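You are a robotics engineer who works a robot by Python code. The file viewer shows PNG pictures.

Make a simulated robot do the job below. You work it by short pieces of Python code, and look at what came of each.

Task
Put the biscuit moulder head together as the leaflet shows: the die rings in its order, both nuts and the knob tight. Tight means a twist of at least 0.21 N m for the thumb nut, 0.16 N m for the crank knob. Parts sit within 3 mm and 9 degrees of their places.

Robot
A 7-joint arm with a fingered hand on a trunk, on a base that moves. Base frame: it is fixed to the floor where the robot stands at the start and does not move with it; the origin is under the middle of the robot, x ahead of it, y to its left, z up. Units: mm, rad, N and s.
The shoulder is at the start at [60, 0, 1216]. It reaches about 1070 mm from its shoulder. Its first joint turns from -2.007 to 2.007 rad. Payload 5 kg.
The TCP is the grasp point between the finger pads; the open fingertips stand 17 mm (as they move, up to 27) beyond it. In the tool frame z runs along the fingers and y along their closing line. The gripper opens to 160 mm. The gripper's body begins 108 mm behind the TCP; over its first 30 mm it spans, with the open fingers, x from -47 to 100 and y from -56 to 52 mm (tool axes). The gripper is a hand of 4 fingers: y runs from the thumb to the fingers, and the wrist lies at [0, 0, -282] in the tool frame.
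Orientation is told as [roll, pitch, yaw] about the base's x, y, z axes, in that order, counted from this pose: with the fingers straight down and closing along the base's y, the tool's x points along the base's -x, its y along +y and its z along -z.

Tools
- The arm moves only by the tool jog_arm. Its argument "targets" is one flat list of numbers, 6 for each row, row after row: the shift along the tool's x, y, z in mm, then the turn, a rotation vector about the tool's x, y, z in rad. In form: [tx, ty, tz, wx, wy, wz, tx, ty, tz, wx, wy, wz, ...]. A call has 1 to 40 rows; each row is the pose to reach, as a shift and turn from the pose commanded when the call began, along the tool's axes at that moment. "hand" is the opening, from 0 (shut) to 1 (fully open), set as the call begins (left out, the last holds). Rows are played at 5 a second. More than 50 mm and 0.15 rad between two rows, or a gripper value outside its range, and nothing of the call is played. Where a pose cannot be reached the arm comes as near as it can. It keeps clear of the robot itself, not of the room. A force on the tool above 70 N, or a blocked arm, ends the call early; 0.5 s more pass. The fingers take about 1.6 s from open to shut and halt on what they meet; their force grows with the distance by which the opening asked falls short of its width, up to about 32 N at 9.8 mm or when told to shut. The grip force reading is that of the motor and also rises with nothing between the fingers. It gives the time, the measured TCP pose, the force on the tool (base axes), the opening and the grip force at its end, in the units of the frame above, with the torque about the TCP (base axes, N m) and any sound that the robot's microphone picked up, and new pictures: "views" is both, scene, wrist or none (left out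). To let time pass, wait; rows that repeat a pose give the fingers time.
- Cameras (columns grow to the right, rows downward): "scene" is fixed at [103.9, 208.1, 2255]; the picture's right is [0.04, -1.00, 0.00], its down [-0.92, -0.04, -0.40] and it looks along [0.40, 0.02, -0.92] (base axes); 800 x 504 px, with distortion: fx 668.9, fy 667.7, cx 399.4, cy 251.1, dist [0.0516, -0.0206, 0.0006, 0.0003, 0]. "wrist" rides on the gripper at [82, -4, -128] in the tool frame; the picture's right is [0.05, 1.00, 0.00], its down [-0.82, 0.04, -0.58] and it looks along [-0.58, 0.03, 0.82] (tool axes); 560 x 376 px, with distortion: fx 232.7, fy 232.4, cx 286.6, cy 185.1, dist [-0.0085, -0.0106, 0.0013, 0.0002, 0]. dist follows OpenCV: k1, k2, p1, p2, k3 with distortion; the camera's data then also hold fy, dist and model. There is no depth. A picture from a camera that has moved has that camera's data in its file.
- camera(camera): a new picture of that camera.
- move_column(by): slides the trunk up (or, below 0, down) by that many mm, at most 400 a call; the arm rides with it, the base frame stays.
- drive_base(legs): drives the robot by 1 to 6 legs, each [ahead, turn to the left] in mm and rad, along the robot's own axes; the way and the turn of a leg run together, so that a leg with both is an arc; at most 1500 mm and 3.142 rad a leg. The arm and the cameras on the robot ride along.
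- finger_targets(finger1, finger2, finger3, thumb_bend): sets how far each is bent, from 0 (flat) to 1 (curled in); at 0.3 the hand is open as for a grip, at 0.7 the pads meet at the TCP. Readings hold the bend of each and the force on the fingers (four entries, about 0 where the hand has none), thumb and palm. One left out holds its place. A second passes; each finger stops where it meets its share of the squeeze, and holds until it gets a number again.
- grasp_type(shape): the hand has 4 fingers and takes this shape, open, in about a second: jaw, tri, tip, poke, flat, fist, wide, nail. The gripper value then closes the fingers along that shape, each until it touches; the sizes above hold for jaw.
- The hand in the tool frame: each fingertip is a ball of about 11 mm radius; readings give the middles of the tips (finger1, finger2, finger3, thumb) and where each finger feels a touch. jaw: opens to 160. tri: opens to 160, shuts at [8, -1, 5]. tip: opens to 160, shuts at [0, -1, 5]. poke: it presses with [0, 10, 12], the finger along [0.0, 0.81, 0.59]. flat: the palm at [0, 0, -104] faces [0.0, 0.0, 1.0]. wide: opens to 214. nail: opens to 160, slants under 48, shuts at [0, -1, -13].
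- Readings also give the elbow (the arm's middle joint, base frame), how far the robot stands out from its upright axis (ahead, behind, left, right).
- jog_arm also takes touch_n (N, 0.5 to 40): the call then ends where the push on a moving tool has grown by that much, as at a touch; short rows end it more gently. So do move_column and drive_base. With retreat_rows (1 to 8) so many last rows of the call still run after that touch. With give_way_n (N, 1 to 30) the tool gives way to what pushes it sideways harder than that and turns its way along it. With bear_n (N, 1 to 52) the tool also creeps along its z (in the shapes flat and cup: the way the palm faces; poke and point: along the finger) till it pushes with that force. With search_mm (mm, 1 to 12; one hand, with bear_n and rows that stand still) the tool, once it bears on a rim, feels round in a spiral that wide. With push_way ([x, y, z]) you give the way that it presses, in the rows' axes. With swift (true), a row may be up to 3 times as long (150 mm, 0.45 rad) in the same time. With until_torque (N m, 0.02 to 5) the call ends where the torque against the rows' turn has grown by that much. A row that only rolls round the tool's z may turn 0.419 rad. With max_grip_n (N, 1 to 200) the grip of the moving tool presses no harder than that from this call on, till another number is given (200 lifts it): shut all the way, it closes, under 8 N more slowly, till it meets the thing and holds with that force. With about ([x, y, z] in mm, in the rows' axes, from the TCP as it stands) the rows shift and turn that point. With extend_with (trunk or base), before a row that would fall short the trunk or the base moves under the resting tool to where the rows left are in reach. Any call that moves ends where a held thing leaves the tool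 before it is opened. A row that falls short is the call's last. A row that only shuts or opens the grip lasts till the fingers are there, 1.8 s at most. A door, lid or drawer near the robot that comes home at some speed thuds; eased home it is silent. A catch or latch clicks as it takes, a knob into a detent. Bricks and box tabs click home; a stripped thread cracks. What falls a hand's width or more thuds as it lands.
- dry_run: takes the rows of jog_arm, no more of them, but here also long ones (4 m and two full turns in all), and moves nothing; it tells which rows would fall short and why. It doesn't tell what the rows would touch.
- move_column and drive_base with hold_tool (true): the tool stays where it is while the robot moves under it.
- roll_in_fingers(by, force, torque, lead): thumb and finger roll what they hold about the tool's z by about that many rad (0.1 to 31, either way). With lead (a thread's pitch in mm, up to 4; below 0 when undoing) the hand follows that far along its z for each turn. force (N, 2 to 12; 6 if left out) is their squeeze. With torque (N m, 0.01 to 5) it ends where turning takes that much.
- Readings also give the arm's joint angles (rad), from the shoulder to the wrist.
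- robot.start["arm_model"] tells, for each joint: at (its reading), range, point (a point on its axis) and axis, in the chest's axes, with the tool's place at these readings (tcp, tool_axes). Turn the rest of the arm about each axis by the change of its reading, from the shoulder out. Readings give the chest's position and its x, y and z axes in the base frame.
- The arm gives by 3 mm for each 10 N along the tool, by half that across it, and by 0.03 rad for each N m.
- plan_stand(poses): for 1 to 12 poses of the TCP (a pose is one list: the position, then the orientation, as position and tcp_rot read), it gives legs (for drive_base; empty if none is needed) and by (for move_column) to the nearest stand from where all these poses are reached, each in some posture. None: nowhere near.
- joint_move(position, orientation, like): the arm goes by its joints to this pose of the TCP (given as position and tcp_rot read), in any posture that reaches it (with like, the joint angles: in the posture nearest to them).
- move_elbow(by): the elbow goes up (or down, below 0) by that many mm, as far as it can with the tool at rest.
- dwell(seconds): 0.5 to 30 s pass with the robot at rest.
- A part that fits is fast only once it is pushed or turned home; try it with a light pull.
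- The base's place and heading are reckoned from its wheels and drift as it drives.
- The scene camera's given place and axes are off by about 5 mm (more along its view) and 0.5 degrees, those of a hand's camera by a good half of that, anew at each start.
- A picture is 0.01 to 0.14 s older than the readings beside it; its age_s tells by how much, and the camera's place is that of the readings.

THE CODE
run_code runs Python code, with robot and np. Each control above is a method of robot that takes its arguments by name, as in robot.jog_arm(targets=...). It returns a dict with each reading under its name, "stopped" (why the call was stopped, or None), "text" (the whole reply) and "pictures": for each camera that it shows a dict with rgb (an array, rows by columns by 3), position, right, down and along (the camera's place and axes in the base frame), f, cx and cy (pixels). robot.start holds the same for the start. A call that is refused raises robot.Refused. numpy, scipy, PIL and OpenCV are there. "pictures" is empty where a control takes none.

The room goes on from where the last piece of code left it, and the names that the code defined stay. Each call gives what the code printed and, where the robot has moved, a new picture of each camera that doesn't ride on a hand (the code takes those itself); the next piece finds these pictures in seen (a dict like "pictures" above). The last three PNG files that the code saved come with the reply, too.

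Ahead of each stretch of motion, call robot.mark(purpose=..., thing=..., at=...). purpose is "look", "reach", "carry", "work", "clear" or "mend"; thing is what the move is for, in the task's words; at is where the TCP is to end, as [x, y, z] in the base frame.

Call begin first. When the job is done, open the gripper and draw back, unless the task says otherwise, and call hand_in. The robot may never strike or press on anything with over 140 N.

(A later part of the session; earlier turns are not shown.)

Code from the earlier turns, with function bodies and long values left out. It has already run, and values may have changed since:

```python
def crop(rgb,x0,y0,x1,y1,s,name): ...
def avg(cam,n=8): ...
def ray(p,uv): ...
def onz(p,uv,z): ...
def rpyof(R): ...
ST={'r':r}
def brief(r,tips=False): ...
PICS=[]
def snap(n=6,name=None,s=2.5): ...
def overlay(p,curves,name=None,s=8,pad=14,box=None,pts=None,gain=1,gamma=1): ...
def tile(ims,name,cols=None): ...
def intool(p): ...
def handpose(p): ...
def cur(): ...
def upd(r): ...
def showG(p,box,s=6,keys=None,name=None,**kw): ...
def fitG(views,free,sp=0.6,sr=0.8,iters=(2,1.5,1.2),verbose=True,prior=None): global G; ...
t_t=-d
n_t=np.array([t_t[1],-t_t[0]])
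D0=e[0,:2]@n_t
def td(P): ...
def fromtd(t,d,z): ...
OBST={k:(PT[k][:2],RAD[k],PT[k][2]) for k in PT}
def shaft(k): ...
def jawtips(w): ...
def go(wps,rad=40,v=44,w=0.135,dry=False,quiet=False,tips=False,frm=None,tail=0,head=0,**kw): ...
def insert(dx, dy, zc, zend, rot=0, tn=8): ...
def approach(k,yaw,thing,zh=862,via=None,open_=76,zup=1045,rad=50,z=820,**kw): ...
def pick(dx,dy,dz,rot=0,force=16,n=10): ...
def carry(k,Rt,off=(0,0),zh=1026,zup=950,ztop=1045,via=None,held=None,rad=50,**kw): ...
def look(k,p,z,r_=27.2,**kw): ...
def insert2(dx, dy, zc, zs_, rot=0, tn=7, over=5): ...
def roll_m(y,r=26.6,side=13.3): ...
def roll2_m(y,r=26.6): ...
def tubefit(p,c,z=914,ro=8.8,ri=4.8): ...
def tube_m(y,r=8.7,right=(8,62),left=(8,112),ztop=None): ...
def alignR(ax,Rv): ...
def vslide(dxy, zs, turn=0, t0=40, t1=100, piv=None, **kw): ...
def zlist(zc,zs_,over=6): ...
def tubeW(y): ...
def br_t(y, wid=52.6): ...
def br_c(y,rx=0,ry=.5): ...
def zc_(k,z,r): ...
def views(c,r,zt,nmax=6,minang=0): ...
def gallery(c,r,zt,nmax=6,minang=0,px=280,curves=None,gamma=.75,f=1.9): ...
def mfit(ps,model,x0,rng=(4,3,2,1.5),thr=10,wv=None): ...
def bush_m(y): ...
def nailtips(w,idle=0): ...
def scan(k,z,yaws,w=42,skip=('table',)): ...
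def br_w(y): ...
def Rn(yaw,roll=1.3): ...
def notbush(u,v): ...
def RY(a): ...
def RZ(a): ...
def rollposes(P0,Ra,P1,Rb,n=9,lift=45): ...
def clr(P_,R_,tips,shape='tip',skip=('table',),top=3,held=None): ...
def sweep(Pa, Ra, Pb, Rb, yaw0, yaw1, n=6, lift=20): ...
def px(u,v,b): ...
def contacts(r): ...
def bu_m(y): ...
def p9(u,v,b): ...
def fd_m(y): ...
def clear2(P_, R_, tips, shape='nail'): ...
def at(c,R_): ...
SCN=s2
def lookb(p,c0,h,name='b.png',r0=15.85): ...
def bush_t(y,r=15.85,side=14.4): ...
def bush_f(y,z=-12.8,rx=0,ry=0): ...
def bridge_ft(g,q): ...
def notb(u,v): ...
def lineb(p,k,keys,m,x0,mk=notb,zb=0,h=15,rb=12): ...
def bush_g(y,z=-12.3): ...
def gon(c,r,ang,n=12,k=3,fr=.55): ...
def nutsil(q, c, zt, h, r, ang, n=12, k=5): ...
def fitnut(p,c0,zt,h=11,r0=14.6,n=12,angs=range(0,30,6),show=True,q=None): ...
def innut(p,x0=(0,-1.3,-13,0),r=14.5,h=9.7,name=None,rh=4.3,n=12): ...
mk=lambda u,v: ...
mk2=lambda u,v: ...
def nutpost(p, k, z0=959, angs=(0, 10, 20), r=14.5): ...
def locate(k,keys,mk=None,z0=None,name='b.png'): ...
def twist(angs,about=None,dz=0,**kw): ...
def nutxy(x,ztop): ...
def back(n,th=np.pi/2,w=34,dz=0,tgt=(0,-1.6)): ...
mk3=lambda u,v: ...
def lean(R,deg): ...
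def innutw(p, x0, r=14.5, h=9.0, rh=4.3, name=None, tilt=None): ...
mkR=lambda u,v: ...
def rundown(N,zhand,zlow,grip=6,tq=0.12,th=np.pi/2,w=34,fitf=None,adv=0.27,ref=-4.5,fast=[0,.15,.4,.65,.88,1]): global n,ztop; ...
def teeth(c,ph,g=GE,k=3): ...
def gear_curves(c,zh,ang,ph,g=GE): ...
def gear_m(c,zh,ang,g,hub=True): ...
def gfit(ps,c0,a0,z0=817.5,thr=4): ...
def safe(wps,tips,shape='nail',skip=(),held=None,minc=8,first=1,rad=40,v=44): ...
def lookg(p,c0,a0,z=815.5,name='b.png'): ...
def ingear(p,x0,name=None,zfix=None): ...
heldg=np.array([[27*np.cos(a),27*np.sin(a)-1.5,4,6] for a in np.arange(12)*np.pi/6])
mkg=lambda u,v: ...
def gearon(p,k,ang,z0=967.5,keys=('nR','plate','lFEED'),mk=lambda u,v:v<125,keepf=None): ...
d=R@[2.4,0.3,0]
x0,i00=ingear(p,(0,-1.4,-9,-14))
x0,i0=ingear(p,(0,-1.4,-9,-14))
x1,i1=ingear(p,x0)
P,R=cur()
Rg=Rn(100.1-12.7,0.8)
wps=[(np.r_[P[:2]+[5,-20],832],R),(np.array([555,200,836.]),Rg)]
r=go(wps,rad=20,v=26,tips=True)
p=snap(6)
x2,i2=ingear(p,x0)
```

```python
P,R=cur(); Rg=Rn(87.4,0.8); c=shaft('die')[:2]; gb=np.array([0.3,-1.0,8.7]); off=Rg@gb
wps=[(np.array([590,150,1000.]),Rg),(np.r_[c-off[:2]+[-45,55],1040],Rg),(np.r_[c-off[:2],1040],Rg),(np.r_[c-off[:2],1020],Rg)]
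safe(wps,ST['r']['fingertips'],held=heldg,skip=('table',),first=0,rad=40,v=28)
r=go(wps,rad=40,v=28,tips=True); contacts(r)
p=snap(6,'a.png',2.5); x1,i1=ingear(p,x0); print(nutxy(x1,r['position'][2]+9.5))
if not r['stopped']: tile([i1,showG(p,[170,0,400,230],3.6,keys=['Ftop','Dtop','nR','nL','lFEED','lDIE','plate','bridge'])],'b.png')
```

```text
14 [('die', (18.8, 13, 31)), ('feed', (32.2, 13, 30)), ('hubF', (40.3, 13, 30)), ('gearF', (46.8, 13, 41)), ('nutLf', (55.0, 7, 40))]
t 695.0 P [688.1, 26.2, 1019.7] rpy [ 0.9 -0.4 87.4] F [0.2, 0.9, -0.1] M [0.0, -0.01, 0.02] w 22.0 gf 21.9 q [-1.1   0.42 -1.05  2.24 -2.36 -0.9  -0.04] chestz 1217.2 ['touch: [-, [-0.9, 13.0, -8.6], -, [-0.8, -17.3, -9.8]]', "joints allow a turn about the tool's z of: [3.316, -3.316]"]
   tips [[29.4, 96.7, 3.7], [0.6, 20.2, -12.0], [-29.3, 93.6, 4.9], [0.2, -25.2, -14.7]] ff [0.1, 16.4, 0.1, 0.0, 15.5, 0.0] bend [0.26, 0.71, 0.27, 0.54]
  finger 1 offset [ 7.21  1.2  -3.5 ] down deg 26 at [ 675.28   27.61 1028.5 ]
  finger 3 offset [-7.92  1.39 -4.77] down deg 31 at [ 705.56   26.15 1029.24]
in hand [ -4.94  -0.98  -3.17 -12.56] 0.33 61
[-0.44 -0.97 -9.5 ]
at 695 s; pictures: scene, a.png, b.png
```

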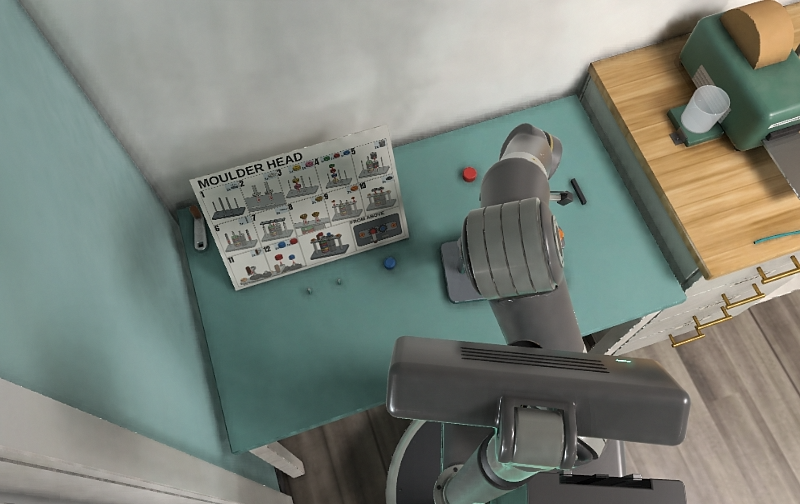

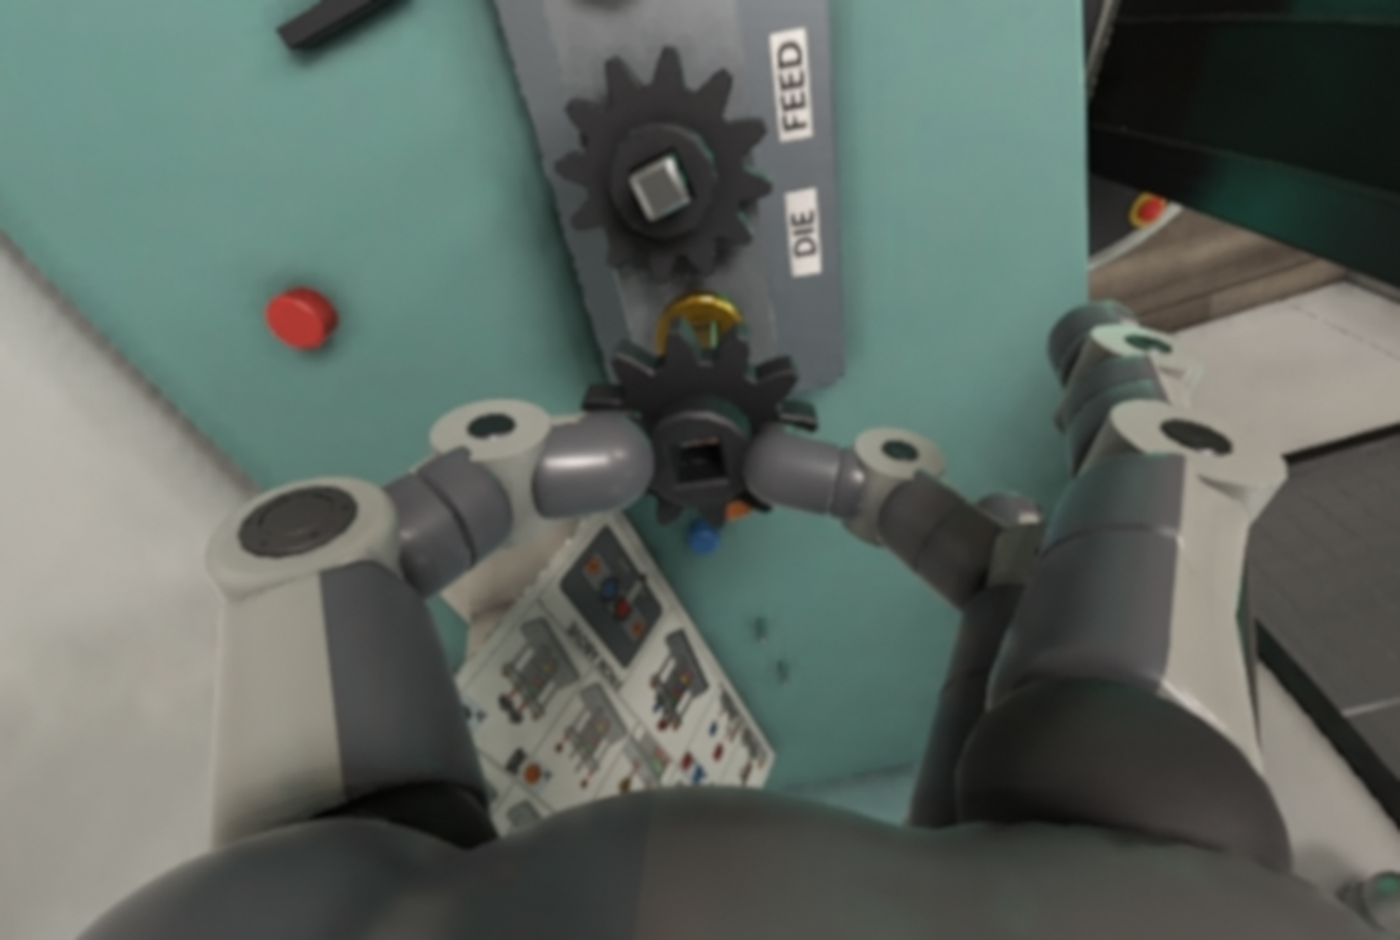

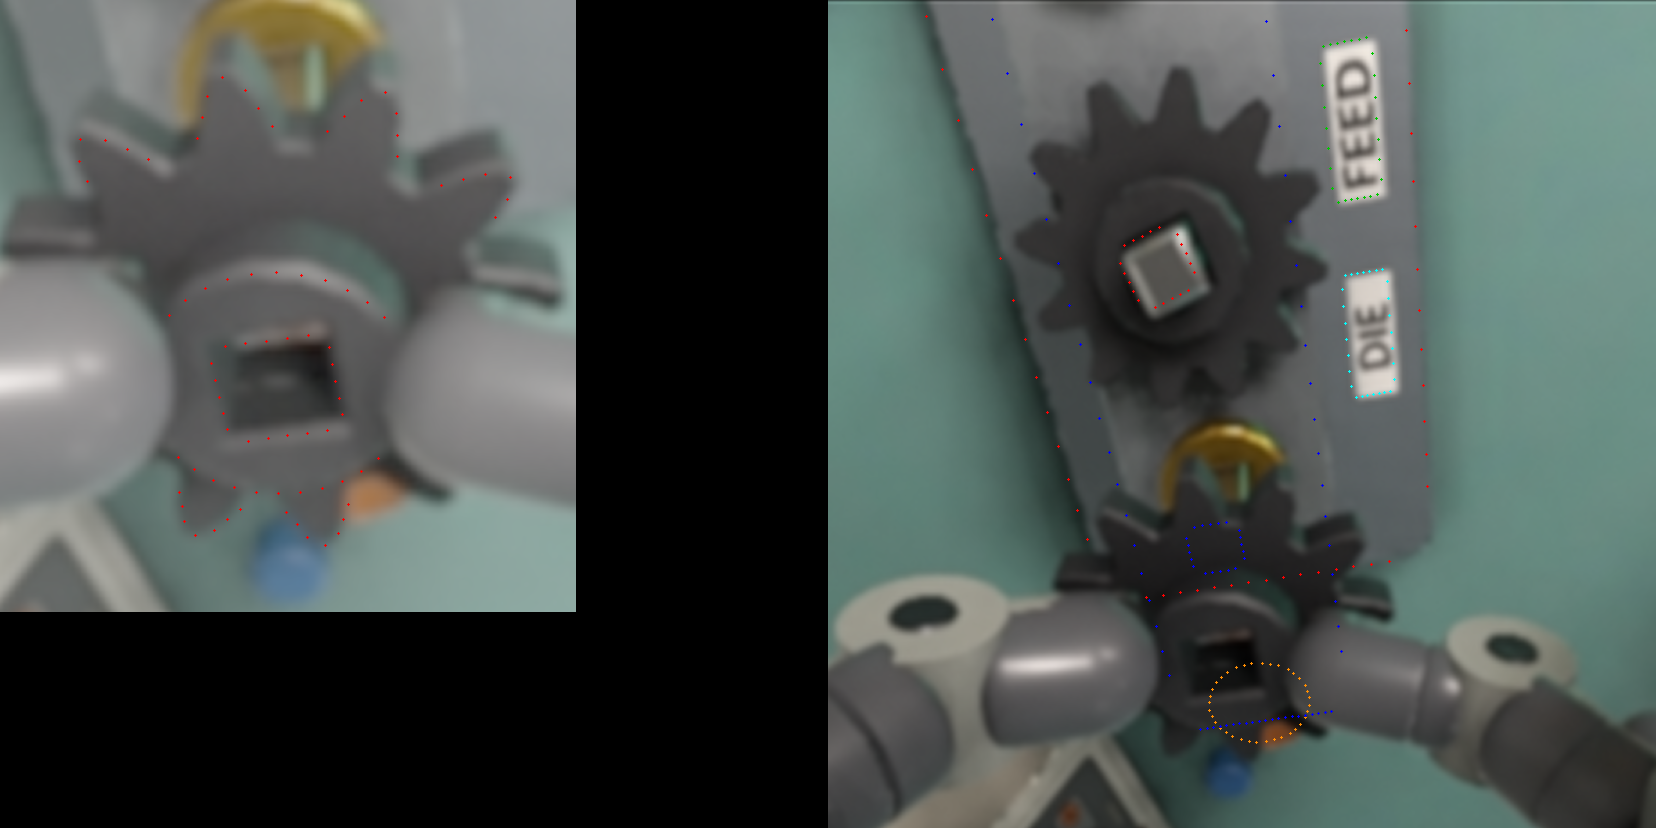

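```python
p=PICS[-1]
mkg2=lambda u,v:(v<118)
fitG([(p,['lFEED','lDIE','Ftop','plate'],mkg2)],[],sp=1.5,sr=1.5,iters=(4,3,2,1.5,1.2))
Ph,Rh=handpose(p); gb=np.array([0.3,-1.0,8.9]); print(Ph,np.degrees(rpyof(Rh)),'shaft in tool',Rh.T@(shaft('die')-Ph)); dxy=(shaft('die')-(Ph+Rh@gb))[:2]; print(dxy)
a=showG(p,[230,0,350,150],6,keys=['Ftop','lFEED','lDIE','bD','plate'],gamma=.8)
b=np.vstack([overlay(intool(PICS[i]),[np.zeros((1,3))],None,9,box=[255,160,305,210],gamma=.5) for i in (-2,-1)])
tile([a,b],'b.png')
```

```text
{}
dv [ 1.38 -0.76  0.28  0.31 -1.15 -0.67] sd [0.4  0.32 0.45]
[('lFEED', 28, 0.3), ('lDIE', 28, 0.3), ('Ftop', 20, 1.7), ('plate', 12, 1.1)]
[ 688.55   26.53 1019.84] [ 0.72 -0.55 87.48] shaft in tool [-2.24 -1.81 37.18]
[0.58 2.79]
at 695 s; pictures: b.png
```

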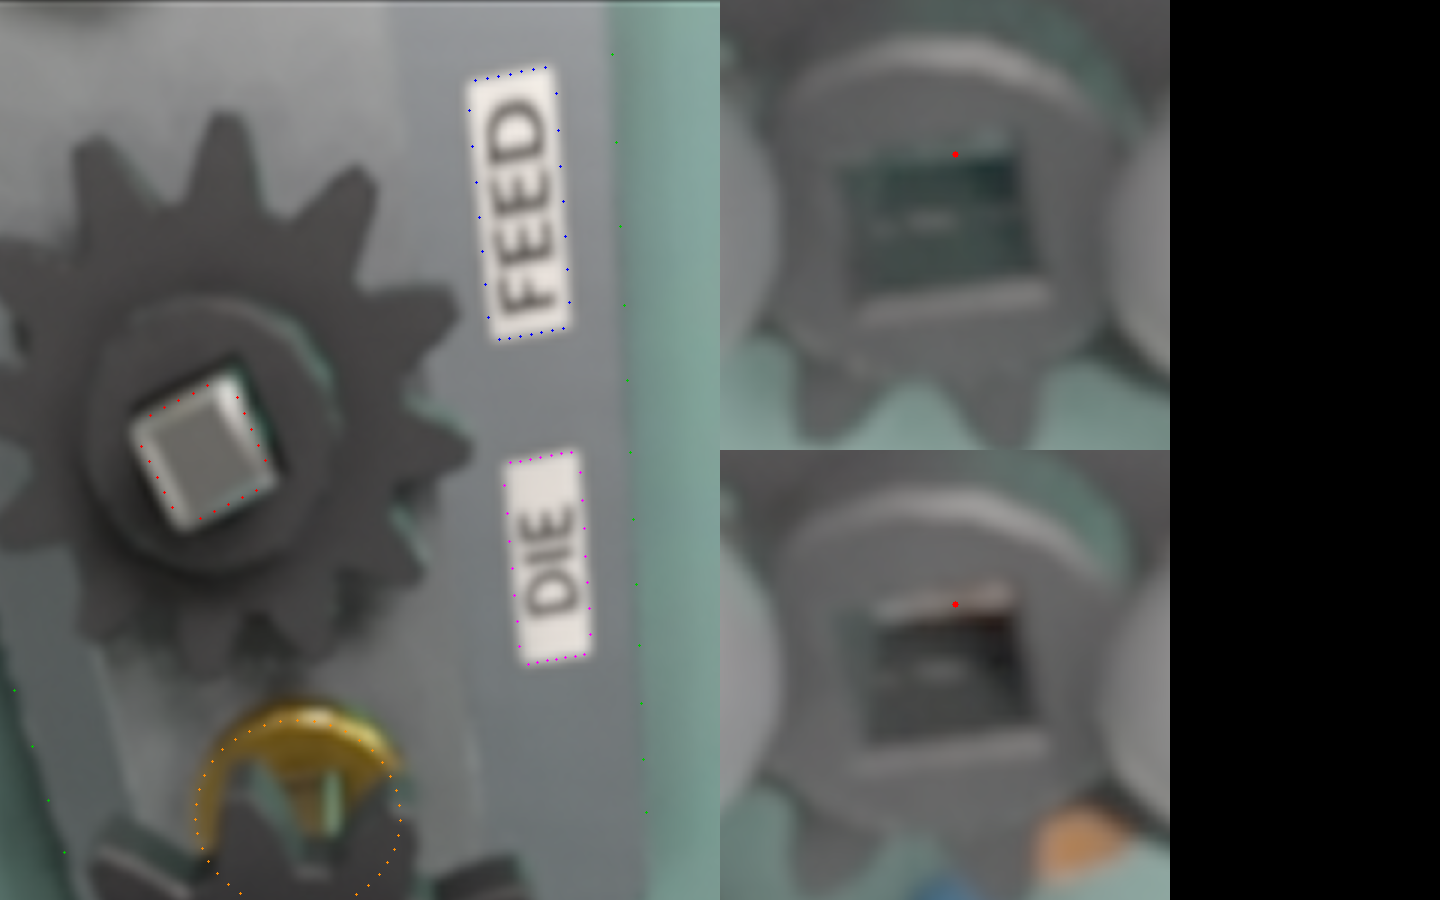

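```python
r=vslide(dxy,[5,11,17,21,23,25,27,29,32,36,41,45,47,49,51,53,55,56.5,58,59.5,61,62.5,64],touch_n=6); brief(r,True); contacts(r)
p=snap(6,'a.png',2.5); x1,i1=ingear(p,x0,name='b.png')
```

```text
t 697.8 P [688.4, 29.2, 987.8] rpy [ 0.7 -0.5 87.7] F [-1.5, -1.6, -0.3] M [0.01, 0.0, 0.07] w 21.0 gf 22.2 q [-1.02  0.48 -0.96  2.25 -2.28 -0.83 -0.14] chestz 1217.1 ['touch: [-, [-1.3, 12.7, -6.5], -, [0.4, -17.0, -3.7]]', "joints allow a turn about the tool's z of: [3.316, -3.316]", "stopped in row 11: the force on the tool changed by as much as was asked; the commanded pose now lies on the row's line, as far along as the tool got"]
   tips [[29.4, 96.7, 3.7], [0.6, 20.2, -12.0], [-29.3, 93.6, 4.9], [-0.2, -25.6, -13.8]] ff [0.0, 16.1, 0.1, 0.1, 16.2, 0.0] bend [0.26, 0.71, 0.27, 0.54]
  finger 1 offset [ 7.51  1.65 -5.57] down deg 36 at [675.84  30.95 994.46]
  finger 3 offset [ -8.73  -0.15 -10.  ] down deg 49 at [705.41  28.07 991.29]
in hand [ -5.82  -1.61   2.05 -11.48] 0.43 54
at 698 s; pictures: scene, a.png, b.png
```

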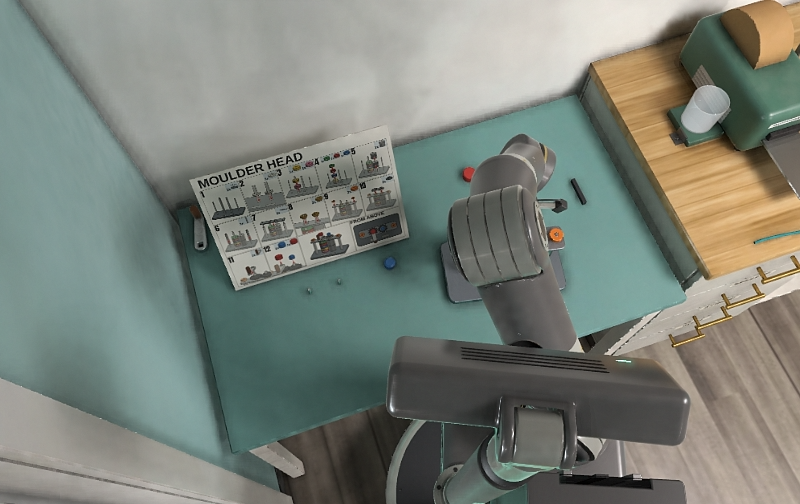

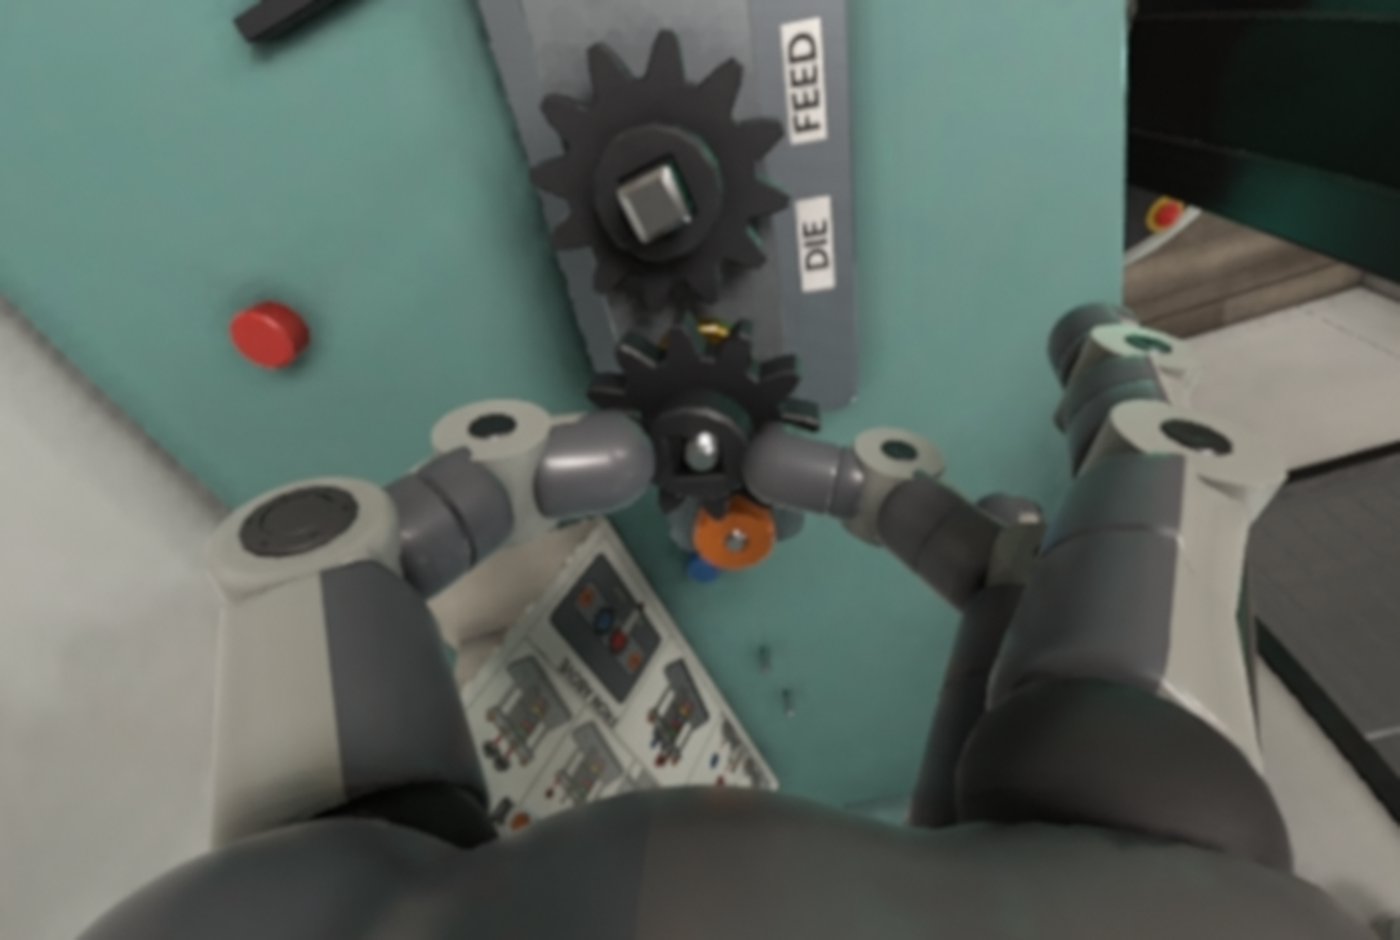

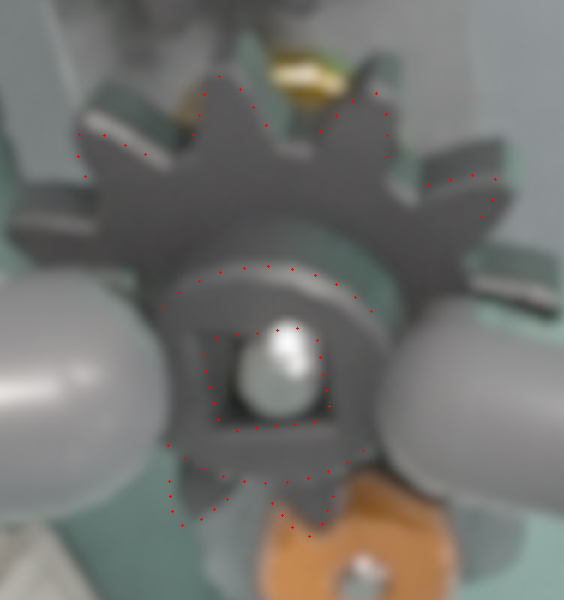

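```python
r=vslide([-0.4,-0.4],[0,1.5,3,5,7.5,10,12,14,16,18,19.5,21,22.5,24,25.5,27,28.5],max_grip_n=10,touch_n=7); brief(r,True); contacts(r)
p=snap(6,'a.png',2.5)
```

```text
t 699.4 P [688.9, 29.5, 983.7] rpy [ 0.6 -0.5 87.7] F [-1.6, -0.5, 1.7] M [0.0, -0.07, 0.05] w 22.6 gf 10.7 q [-1.01  0.49 -0.96  2.26 -2.28 -0.82 -0.14] chestz 1217.1 ['touch: [-, [-1.1, 12.5, -9.0], -, [0.4, -16.5, -5.1]]', "joints allow a turn about the tool's z of: [3.316, -3.316]", "stopped in row 6: the force on the tool changed by as much as was asked; the commanded pose now lies on the row's line, as far along as the tool got"]
   tips [[30.1, 93.4, 4.3], [0.6, 20.2, -12.0], [-29.3, 93.6, 4.9], [-0.2, -25.6, -13.8]] ff [0.0, 7.6, 0.0, 0.0, 8.2, 0.0] bend [0.27, 0.71, 0.27, 0.54]
  finger 1 offset [ 7.73  1.41 -3.06] down deg 21 at [676.54  31.02 992.83]
  finger 3 offset [-9.2  -0.15 -8.61] down deg 43 at [705.42  28.38 988.63]
at 699 s; pictures: scene, a.png
```

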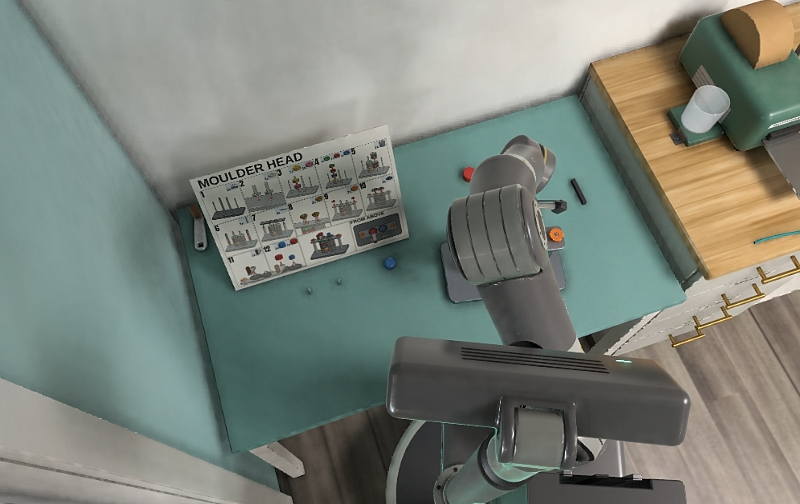

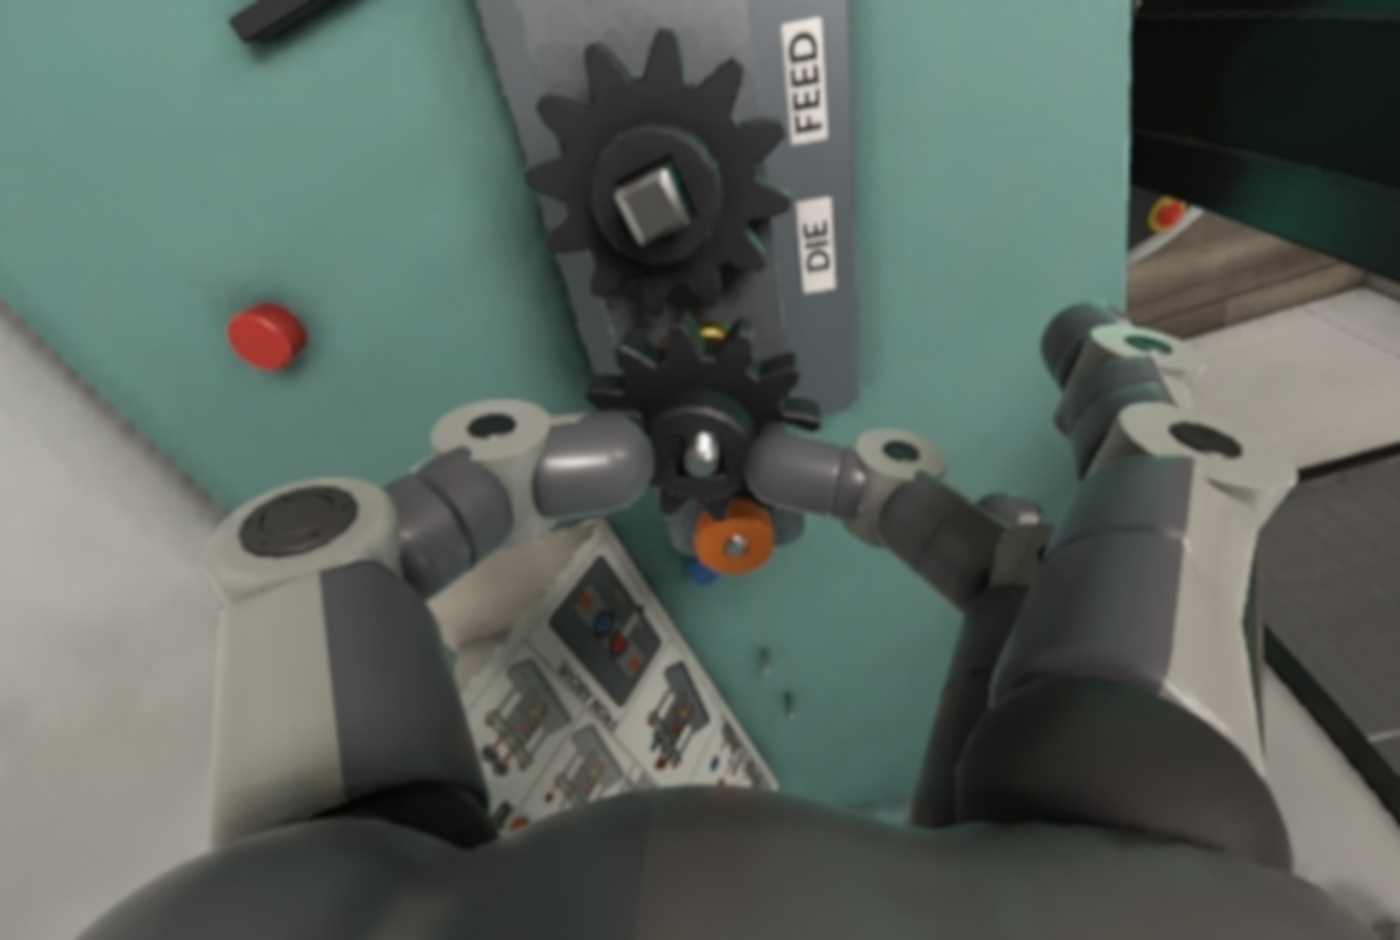

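```python
robot.mark(purpose='work',thing='second gear',at=[689,29,962])
r=vslide([0,0],[0,1.5,3,5,7.5,10,12.5,15,17,19,20.5,22,23.5,25,26.5],hand=33/160,touch_n=8); brief(r,True); contacts(r)
p=snap(6,'a.png',2.5)
```

```text
t 704.0 P [688.7, 30.0, 962.3] rpy [ 0.7 -0.5 87.5] F [-0.2, -0.2, 4.6] M [-0.01, 0.01, 0.03] w 32.8 gf 0.0 q [-0.96  0.54 -0.89  2.26 -2.22 -0.78 -0.21] chestz 1217.1 ['touch: [-, [3.0, 20.5, -1.3], -, [5.3, -19.4, -2.0]]', "joints allow a turn about the tool's z of: [3.316, -3.142]", "stopped in row 15: the force on the tool changed by as much as was asked; the commanded pose now lies on the row's line, as far along as the tool got"]
   tips [[29.8, 125.5, -15.4], [0.1, 27.8, -12.3], [-29.4, 123.7, -15.3], [0.9, -29.3, -14.5]] ff [0.0, 2.5, 0.0, 0.1, 1.3, 0.0] bend [0.01, 0.67, 0.02, 0.52]
  finger 1 offset [  7.04  -3.1  -11.11] down deg 55 at [668.11  27.87 963.82]
  finger 3 offset [-10.22  -3.85 -12.42] down deg 49 at [707.88  23.86 964.02]
at 704 s; pictures: scene, a.png
```

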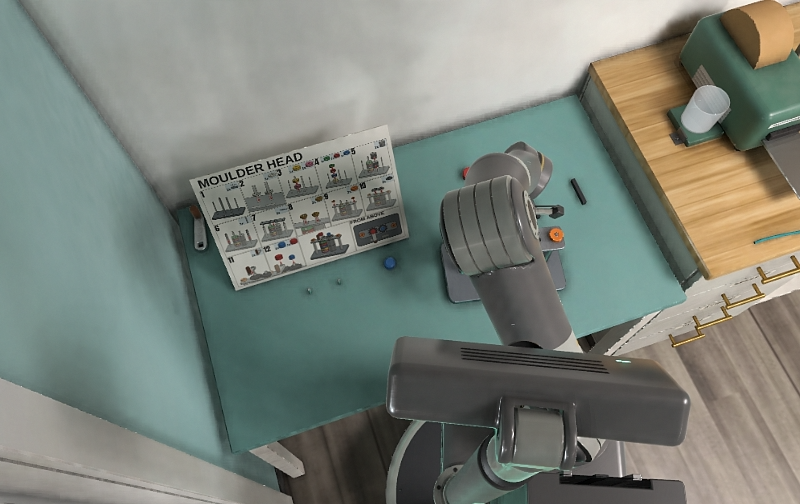

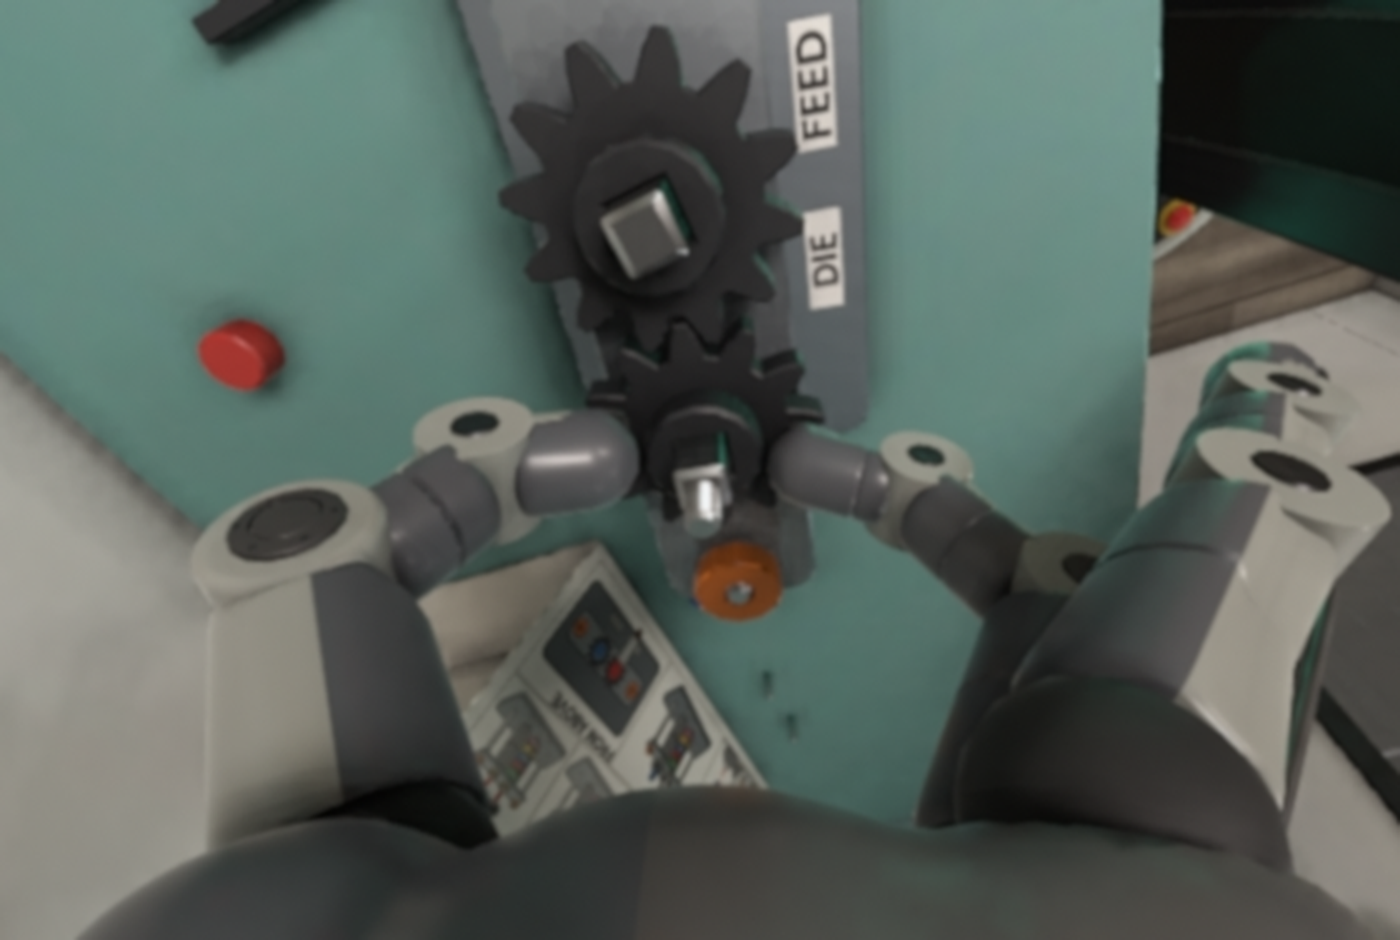

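```python
OBST['gearD']=(shaft('die')[:2],33,964); OBST['hubD']=(shaft('die')[:2],15,973); OBST['gearF']=(shaft('feed')[:2],33,964)
print(td([718,710]),td([798,731]))
sc=avg('scene',10)
crop(sc['rgb'],160,165,280,305,8,'a.png')
vs=views(np.array([750,720]),40,815,nmax=12); print([(i,round(sz),np.round(u),round(a)) for sz,i,u,a in vs])
tile(gallery(np.array([755,720]),60,815,nmax=12,px=330,gamma=.7,f=1.6),'b.png',4)
```

```text
[404.63 487.24] [395.49 569.44]
0.7337767403507699
[(96, 24, array([499., 232.]), 84), (90, 23, array([505., 229.]), 84), (97, 23, array([497., 224.]), 82), (95, 23, array([497., 224.]), 84), (89, 23, array([505., 221.]), 84), (91, 23, array([502., 226.]), 84), (92, 23, array([502., 226.]), 84), (88, 23, array([503., 220.]), 84), (93, 23, array([506., 219.]), 83), (94, 23, array([505., 218.]), 83), (87, 22, array([497., 205.]), 81), (200, 21, array([170., 282.]), 61)]
at 704 s; pictures: a.png, b.png
```

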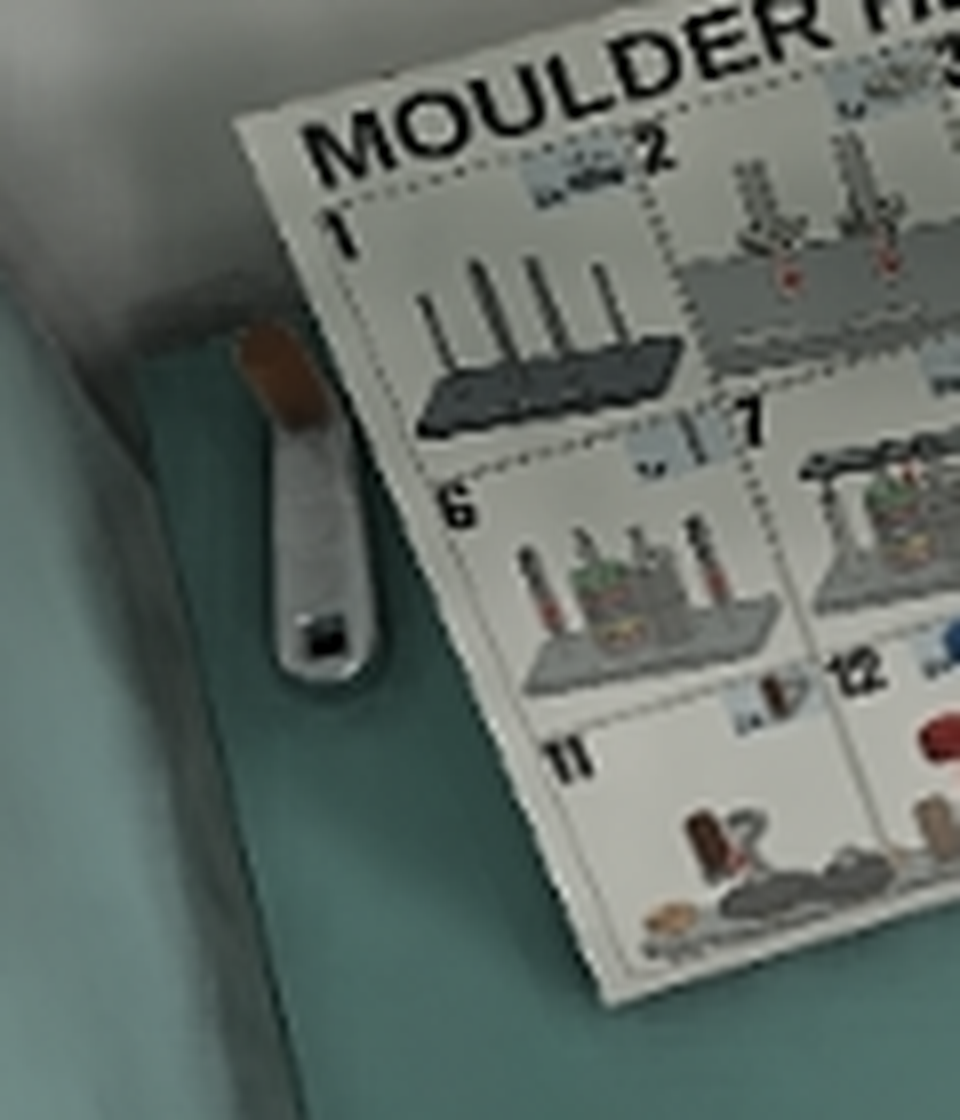

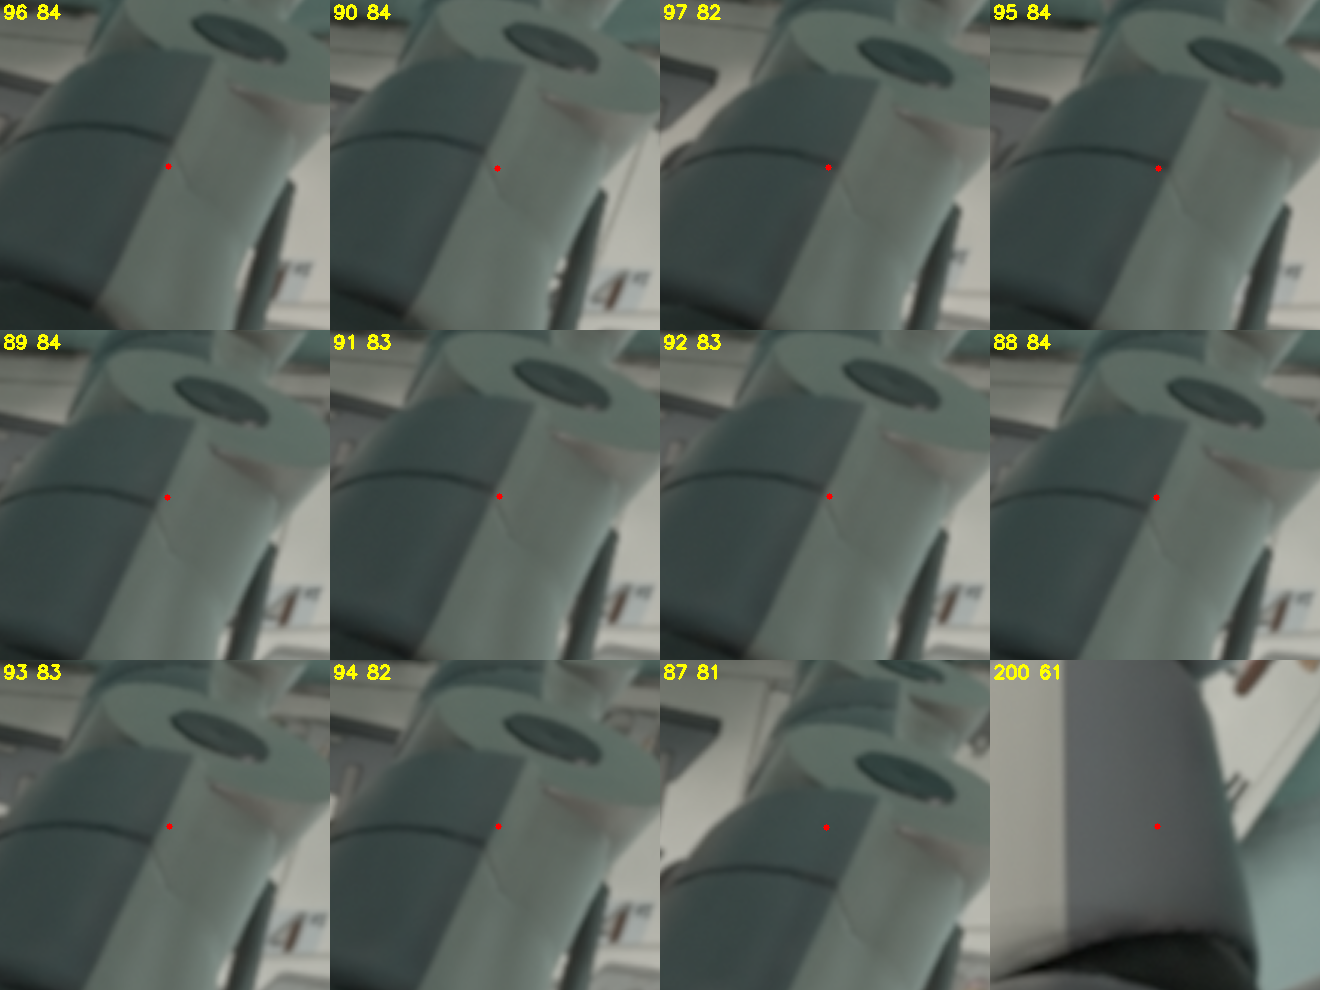

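```python
def U(x,y): return [160+x/8-.5,165+y/8-.5]
S=dict(SCN); S['rgb']=sc['rgb']
for k in ('spl','f32'): S.pop(k,None)
def T3(uv,z): X=onz(S,uv,z); return np.r_[td(X),z]
print('table corner',T3(U(130,360),799.5),'left edge',T3(U(305,1115),799.5),T3(U(175,560),799.5))
print('leaf bottom',T3(U(607,1008),800.5))
for z in (1040,1060,1080): print('leaf top',T3(U(235,125),z))
print('hole',T3(U(323,636),809),onz(S,U(323,636),809),'end',T3(U(327,686),805),'L',T3(U(274,620),809),'R',T3(U(378,620),809),'L2',T3(U(272,430),809),'R2',T3(U(355,430),809))
for z in (840,850,860): print('handle top',T3(U(268,352),z))
print('handle foot',T3(U(303,405),809))
for uv in (U(0,290),U(145,475)):
    d=ray(S,uv); o=S['position']
    for dep in (605,615,630):
        s=(dep-td(o)[1])/(d[:2]@n_t); print('corner line',dep,np.round(np.r_[td(o+s*d),(o+s*d)[2]]))
print(n_t,t_t,D0)
crop(sc['rgb'],0,0,300,504,2.6,'a.png')
```

```text
table corner [442.7 596.6 799.5] left edge [440.49 342.79 799.5 ] [442.56 526.53 799.5 ]
leaf bottom [352.22 347.2  800.5 ]
leaf top [ 356.32  511.36 1040.  ]
leaf top [ 352.93  498.43 1060.  ]
leaf top [ 349.55  485.49 1080.  ]
hole [404.38 483.48 809.  ] [714.59 708.42 809.  ] end [407.18 469.37 805.  ] L [416.93 493.04 809.  ] R [388.1  483.54 809.  ] L2 [405.26 554.64 809.  ] R2 [381.9  546.96 809.  ]
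handle top [395.88 562.45 840.  ]
handle top [394.15 556.54 850.  ]
handle top [392.42 550.63 860.  ]
handle foot [394.88 559.99 809.  ]
corner line 605 [466. 605. 843.]
corner line 615 [469. 615. 827.]
corner line 630 [475. 630. 803.]
corner line 605 [463. 605. 715.]
corner line 615 [466. 615. 698.]
corner line 630 [472. 630. 672.]
[0.93 0.36] [-0.36  0.93] 437.90859098092875
at 704 s; pictures: a.png
```

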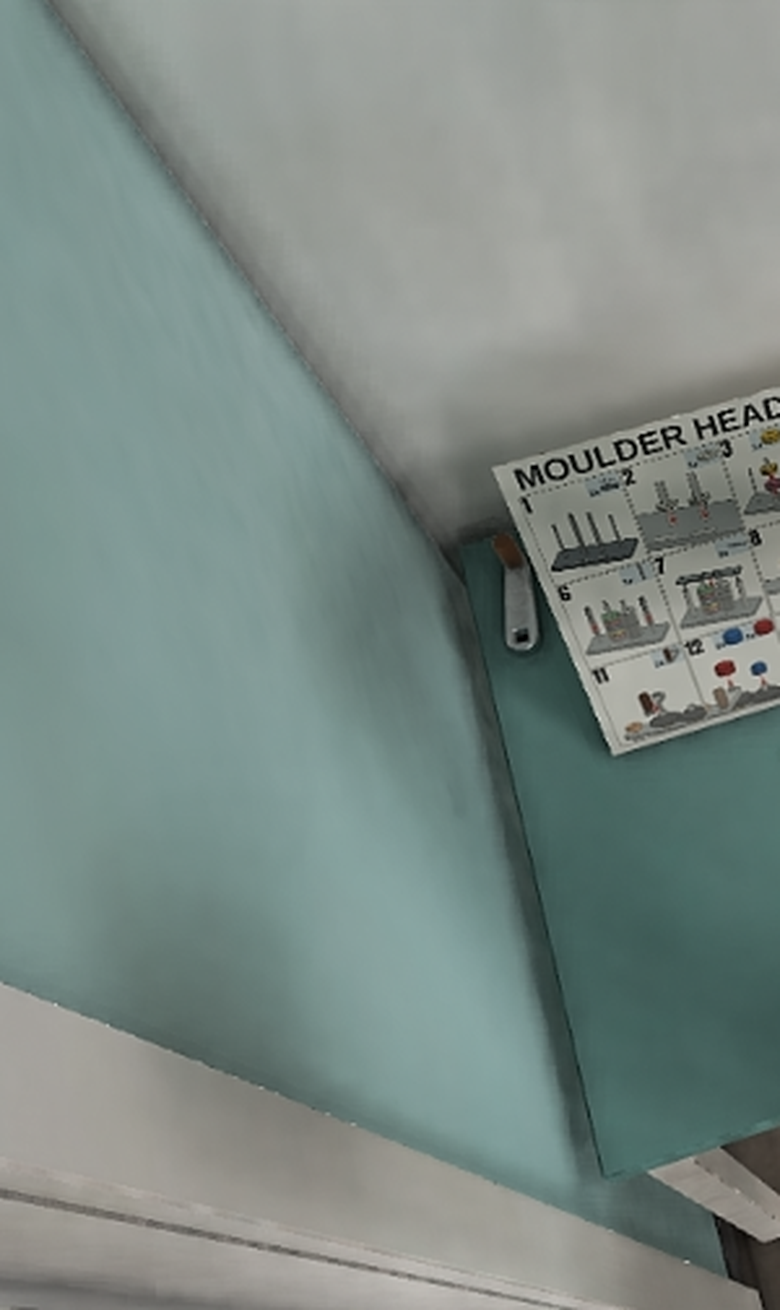

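```python
print('door casing foot',np.round(td(onz(S,[757/2.6,1297/2.6],0))),'wall foot',[np.round(td(onz(S,[718/2.6,1225/2.6],z))) for z in (0,60,100)])
widet=[[30,118,-12],[0,118,-12],[-30,118,-12],[0,-120,-13]]
Rw=lean(Rn(111,0),5)
def tcp_for(tip,R,loc=(0,-120,-13)): return np.array(tip)-R@np.array(loc)
tipW=fromtd(404.4,483.5,809+10); Pw=tcp_for(tipW,Rw); print(Pw,td(Pw),td(Pw+Rw@[0,0,-282]))
print(clr(Pw,Rw,widet,'wide',skip=(),top=5))
P,R=cur(); Ph_=fromtd(398,295,905)
wps=[(np.r_[P[:2],1045],R),(np.r_[P[:2]+[-70,90],1045],Rn(95,.4)),(fromtd(330,230,960),Rw),(Ph_,Rw)]
safe(wps,nailtips(33),first=2,skip=('gearF','hubF','feed','gearD','hubD','die'))
d=go(wps+[(Pw+[0,0,25],Rw),(Pw+[0,0,-6],Rw)],dry=True)
```

```text
door casing foot [447. -48.] wall foot [array([472.,  47.]), array([463.,  39.]), array([457.,  33.])]
[602.16 666.49 806.05] [405.65 363.5 ] [381.07 363.48]
[('table', 5.4, 6), ('wall', 13.9, 3), ('leaf', 24.0, 0), ('back', 116.5, 24), ('peg2', 153.8, 4)]
19 [('wall', (21.6, 16, 3)), ('leaf', (63.0, 16, 28)), ('bushD', (83.8, 0, 24)), ('pL', (84.8, 1, 24)), ('nutLf', (86.2, 0, 12))]
22 rows every row is in reach
fingertips at the last pose, as now bent (base frame): [[498.0, 594.0, 815.0], [579.0, 657.0, 815.0], [477.0, 650.0, 820.0], [631.0, 677.0, 817.0]]
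at 704 s; pictures: scene
```

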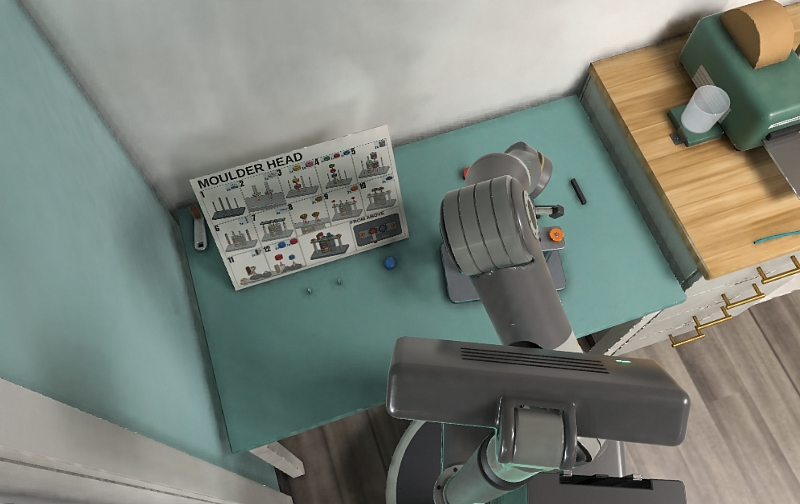

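```python
Rw=lean(Rn(111,2),6); P,R=cur(); Ph_=fromtd(396,300,900)
wps=[(np.r_[P[:2],1045],R),(np.r_[P[:2]+[-70,90],1045],Rn(95,.4)),(fromtd(330,235,960),Rw),(Ph_,Rw)]
safe(wps,nailtips(33),first=2,skip=('gearF','hubF','feed','gearD','hubD','die'))
print(clr(Ph_,Rw,widet,'wide',skip=(),top=4))
robot.mark(purpose='reach',thing='crank',at=[602,666,806])
r=go(wps,tips=True)
r=upd(robot.grasp_type(shape='wide')); brief(r,True)
p=snap(8,'a.png',2.5)
```

```text
19 [('wall', (24.6, 16, 18)), ('leaf', (53.2, 16, 28)), ('bushD', (83.9, 0, 24)), ('pL', (84.8, 1, 24)), ('nutLf', (86.3, 0, 12))]
[('wall', 24.3, 18), ('leaf', 28.5, 25), ('table', 97.7, 24), ('back', 179.6, 24)]
t 708.4 P [547.7, 635.6, 903.4] rpy [  1.8  -6.4 110.6] F [0.0, 0.1, 0.1] M [0.0, 0.03, -0.01] w 33.3 gf 0.1 q [-1.45  1.14 -0.55  1.09 -2.1  -1.21  0.79] chestz 1217.2 ["joints allow a turn about the tool's z of: [2.269, -4.014]"]
   tips [[29.8, 125.5, -15.4], [0.1, 27.8, -12.3], [-29.4, 123.7, -15.3], [0.2, -30.8, -13.0]] ff [0.0, 0.1, 0.0, 0.0, 0.1, 0.0] bend [0.01, 0.66, 0.02, 0.52]
t 709.3 P [547.9, 635.5, 903.6] rpy [  1.8  -6.4 110.7] F [0.3, 0.3, 0.2] M [0.01, 0.01, 0.0] w 213.4 gf 0.1 q [-1.45  1.14 -0.55  1.1  -2.1  -1.2   0.79] chestz 1217.2 []
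   tips [[29.9, 118.1, -11.0], [0.1, 117.0, -11.1], [-30.8, 119.4, -12.0], [0.0, -116.0, -15.1]] ff [0.0, 0.0, 0.0, 0.0, 0.1, 0.0] bend [0.08, 0.09, 0.08, 0.0]
at 709 s; pictures: scene, a.png
```

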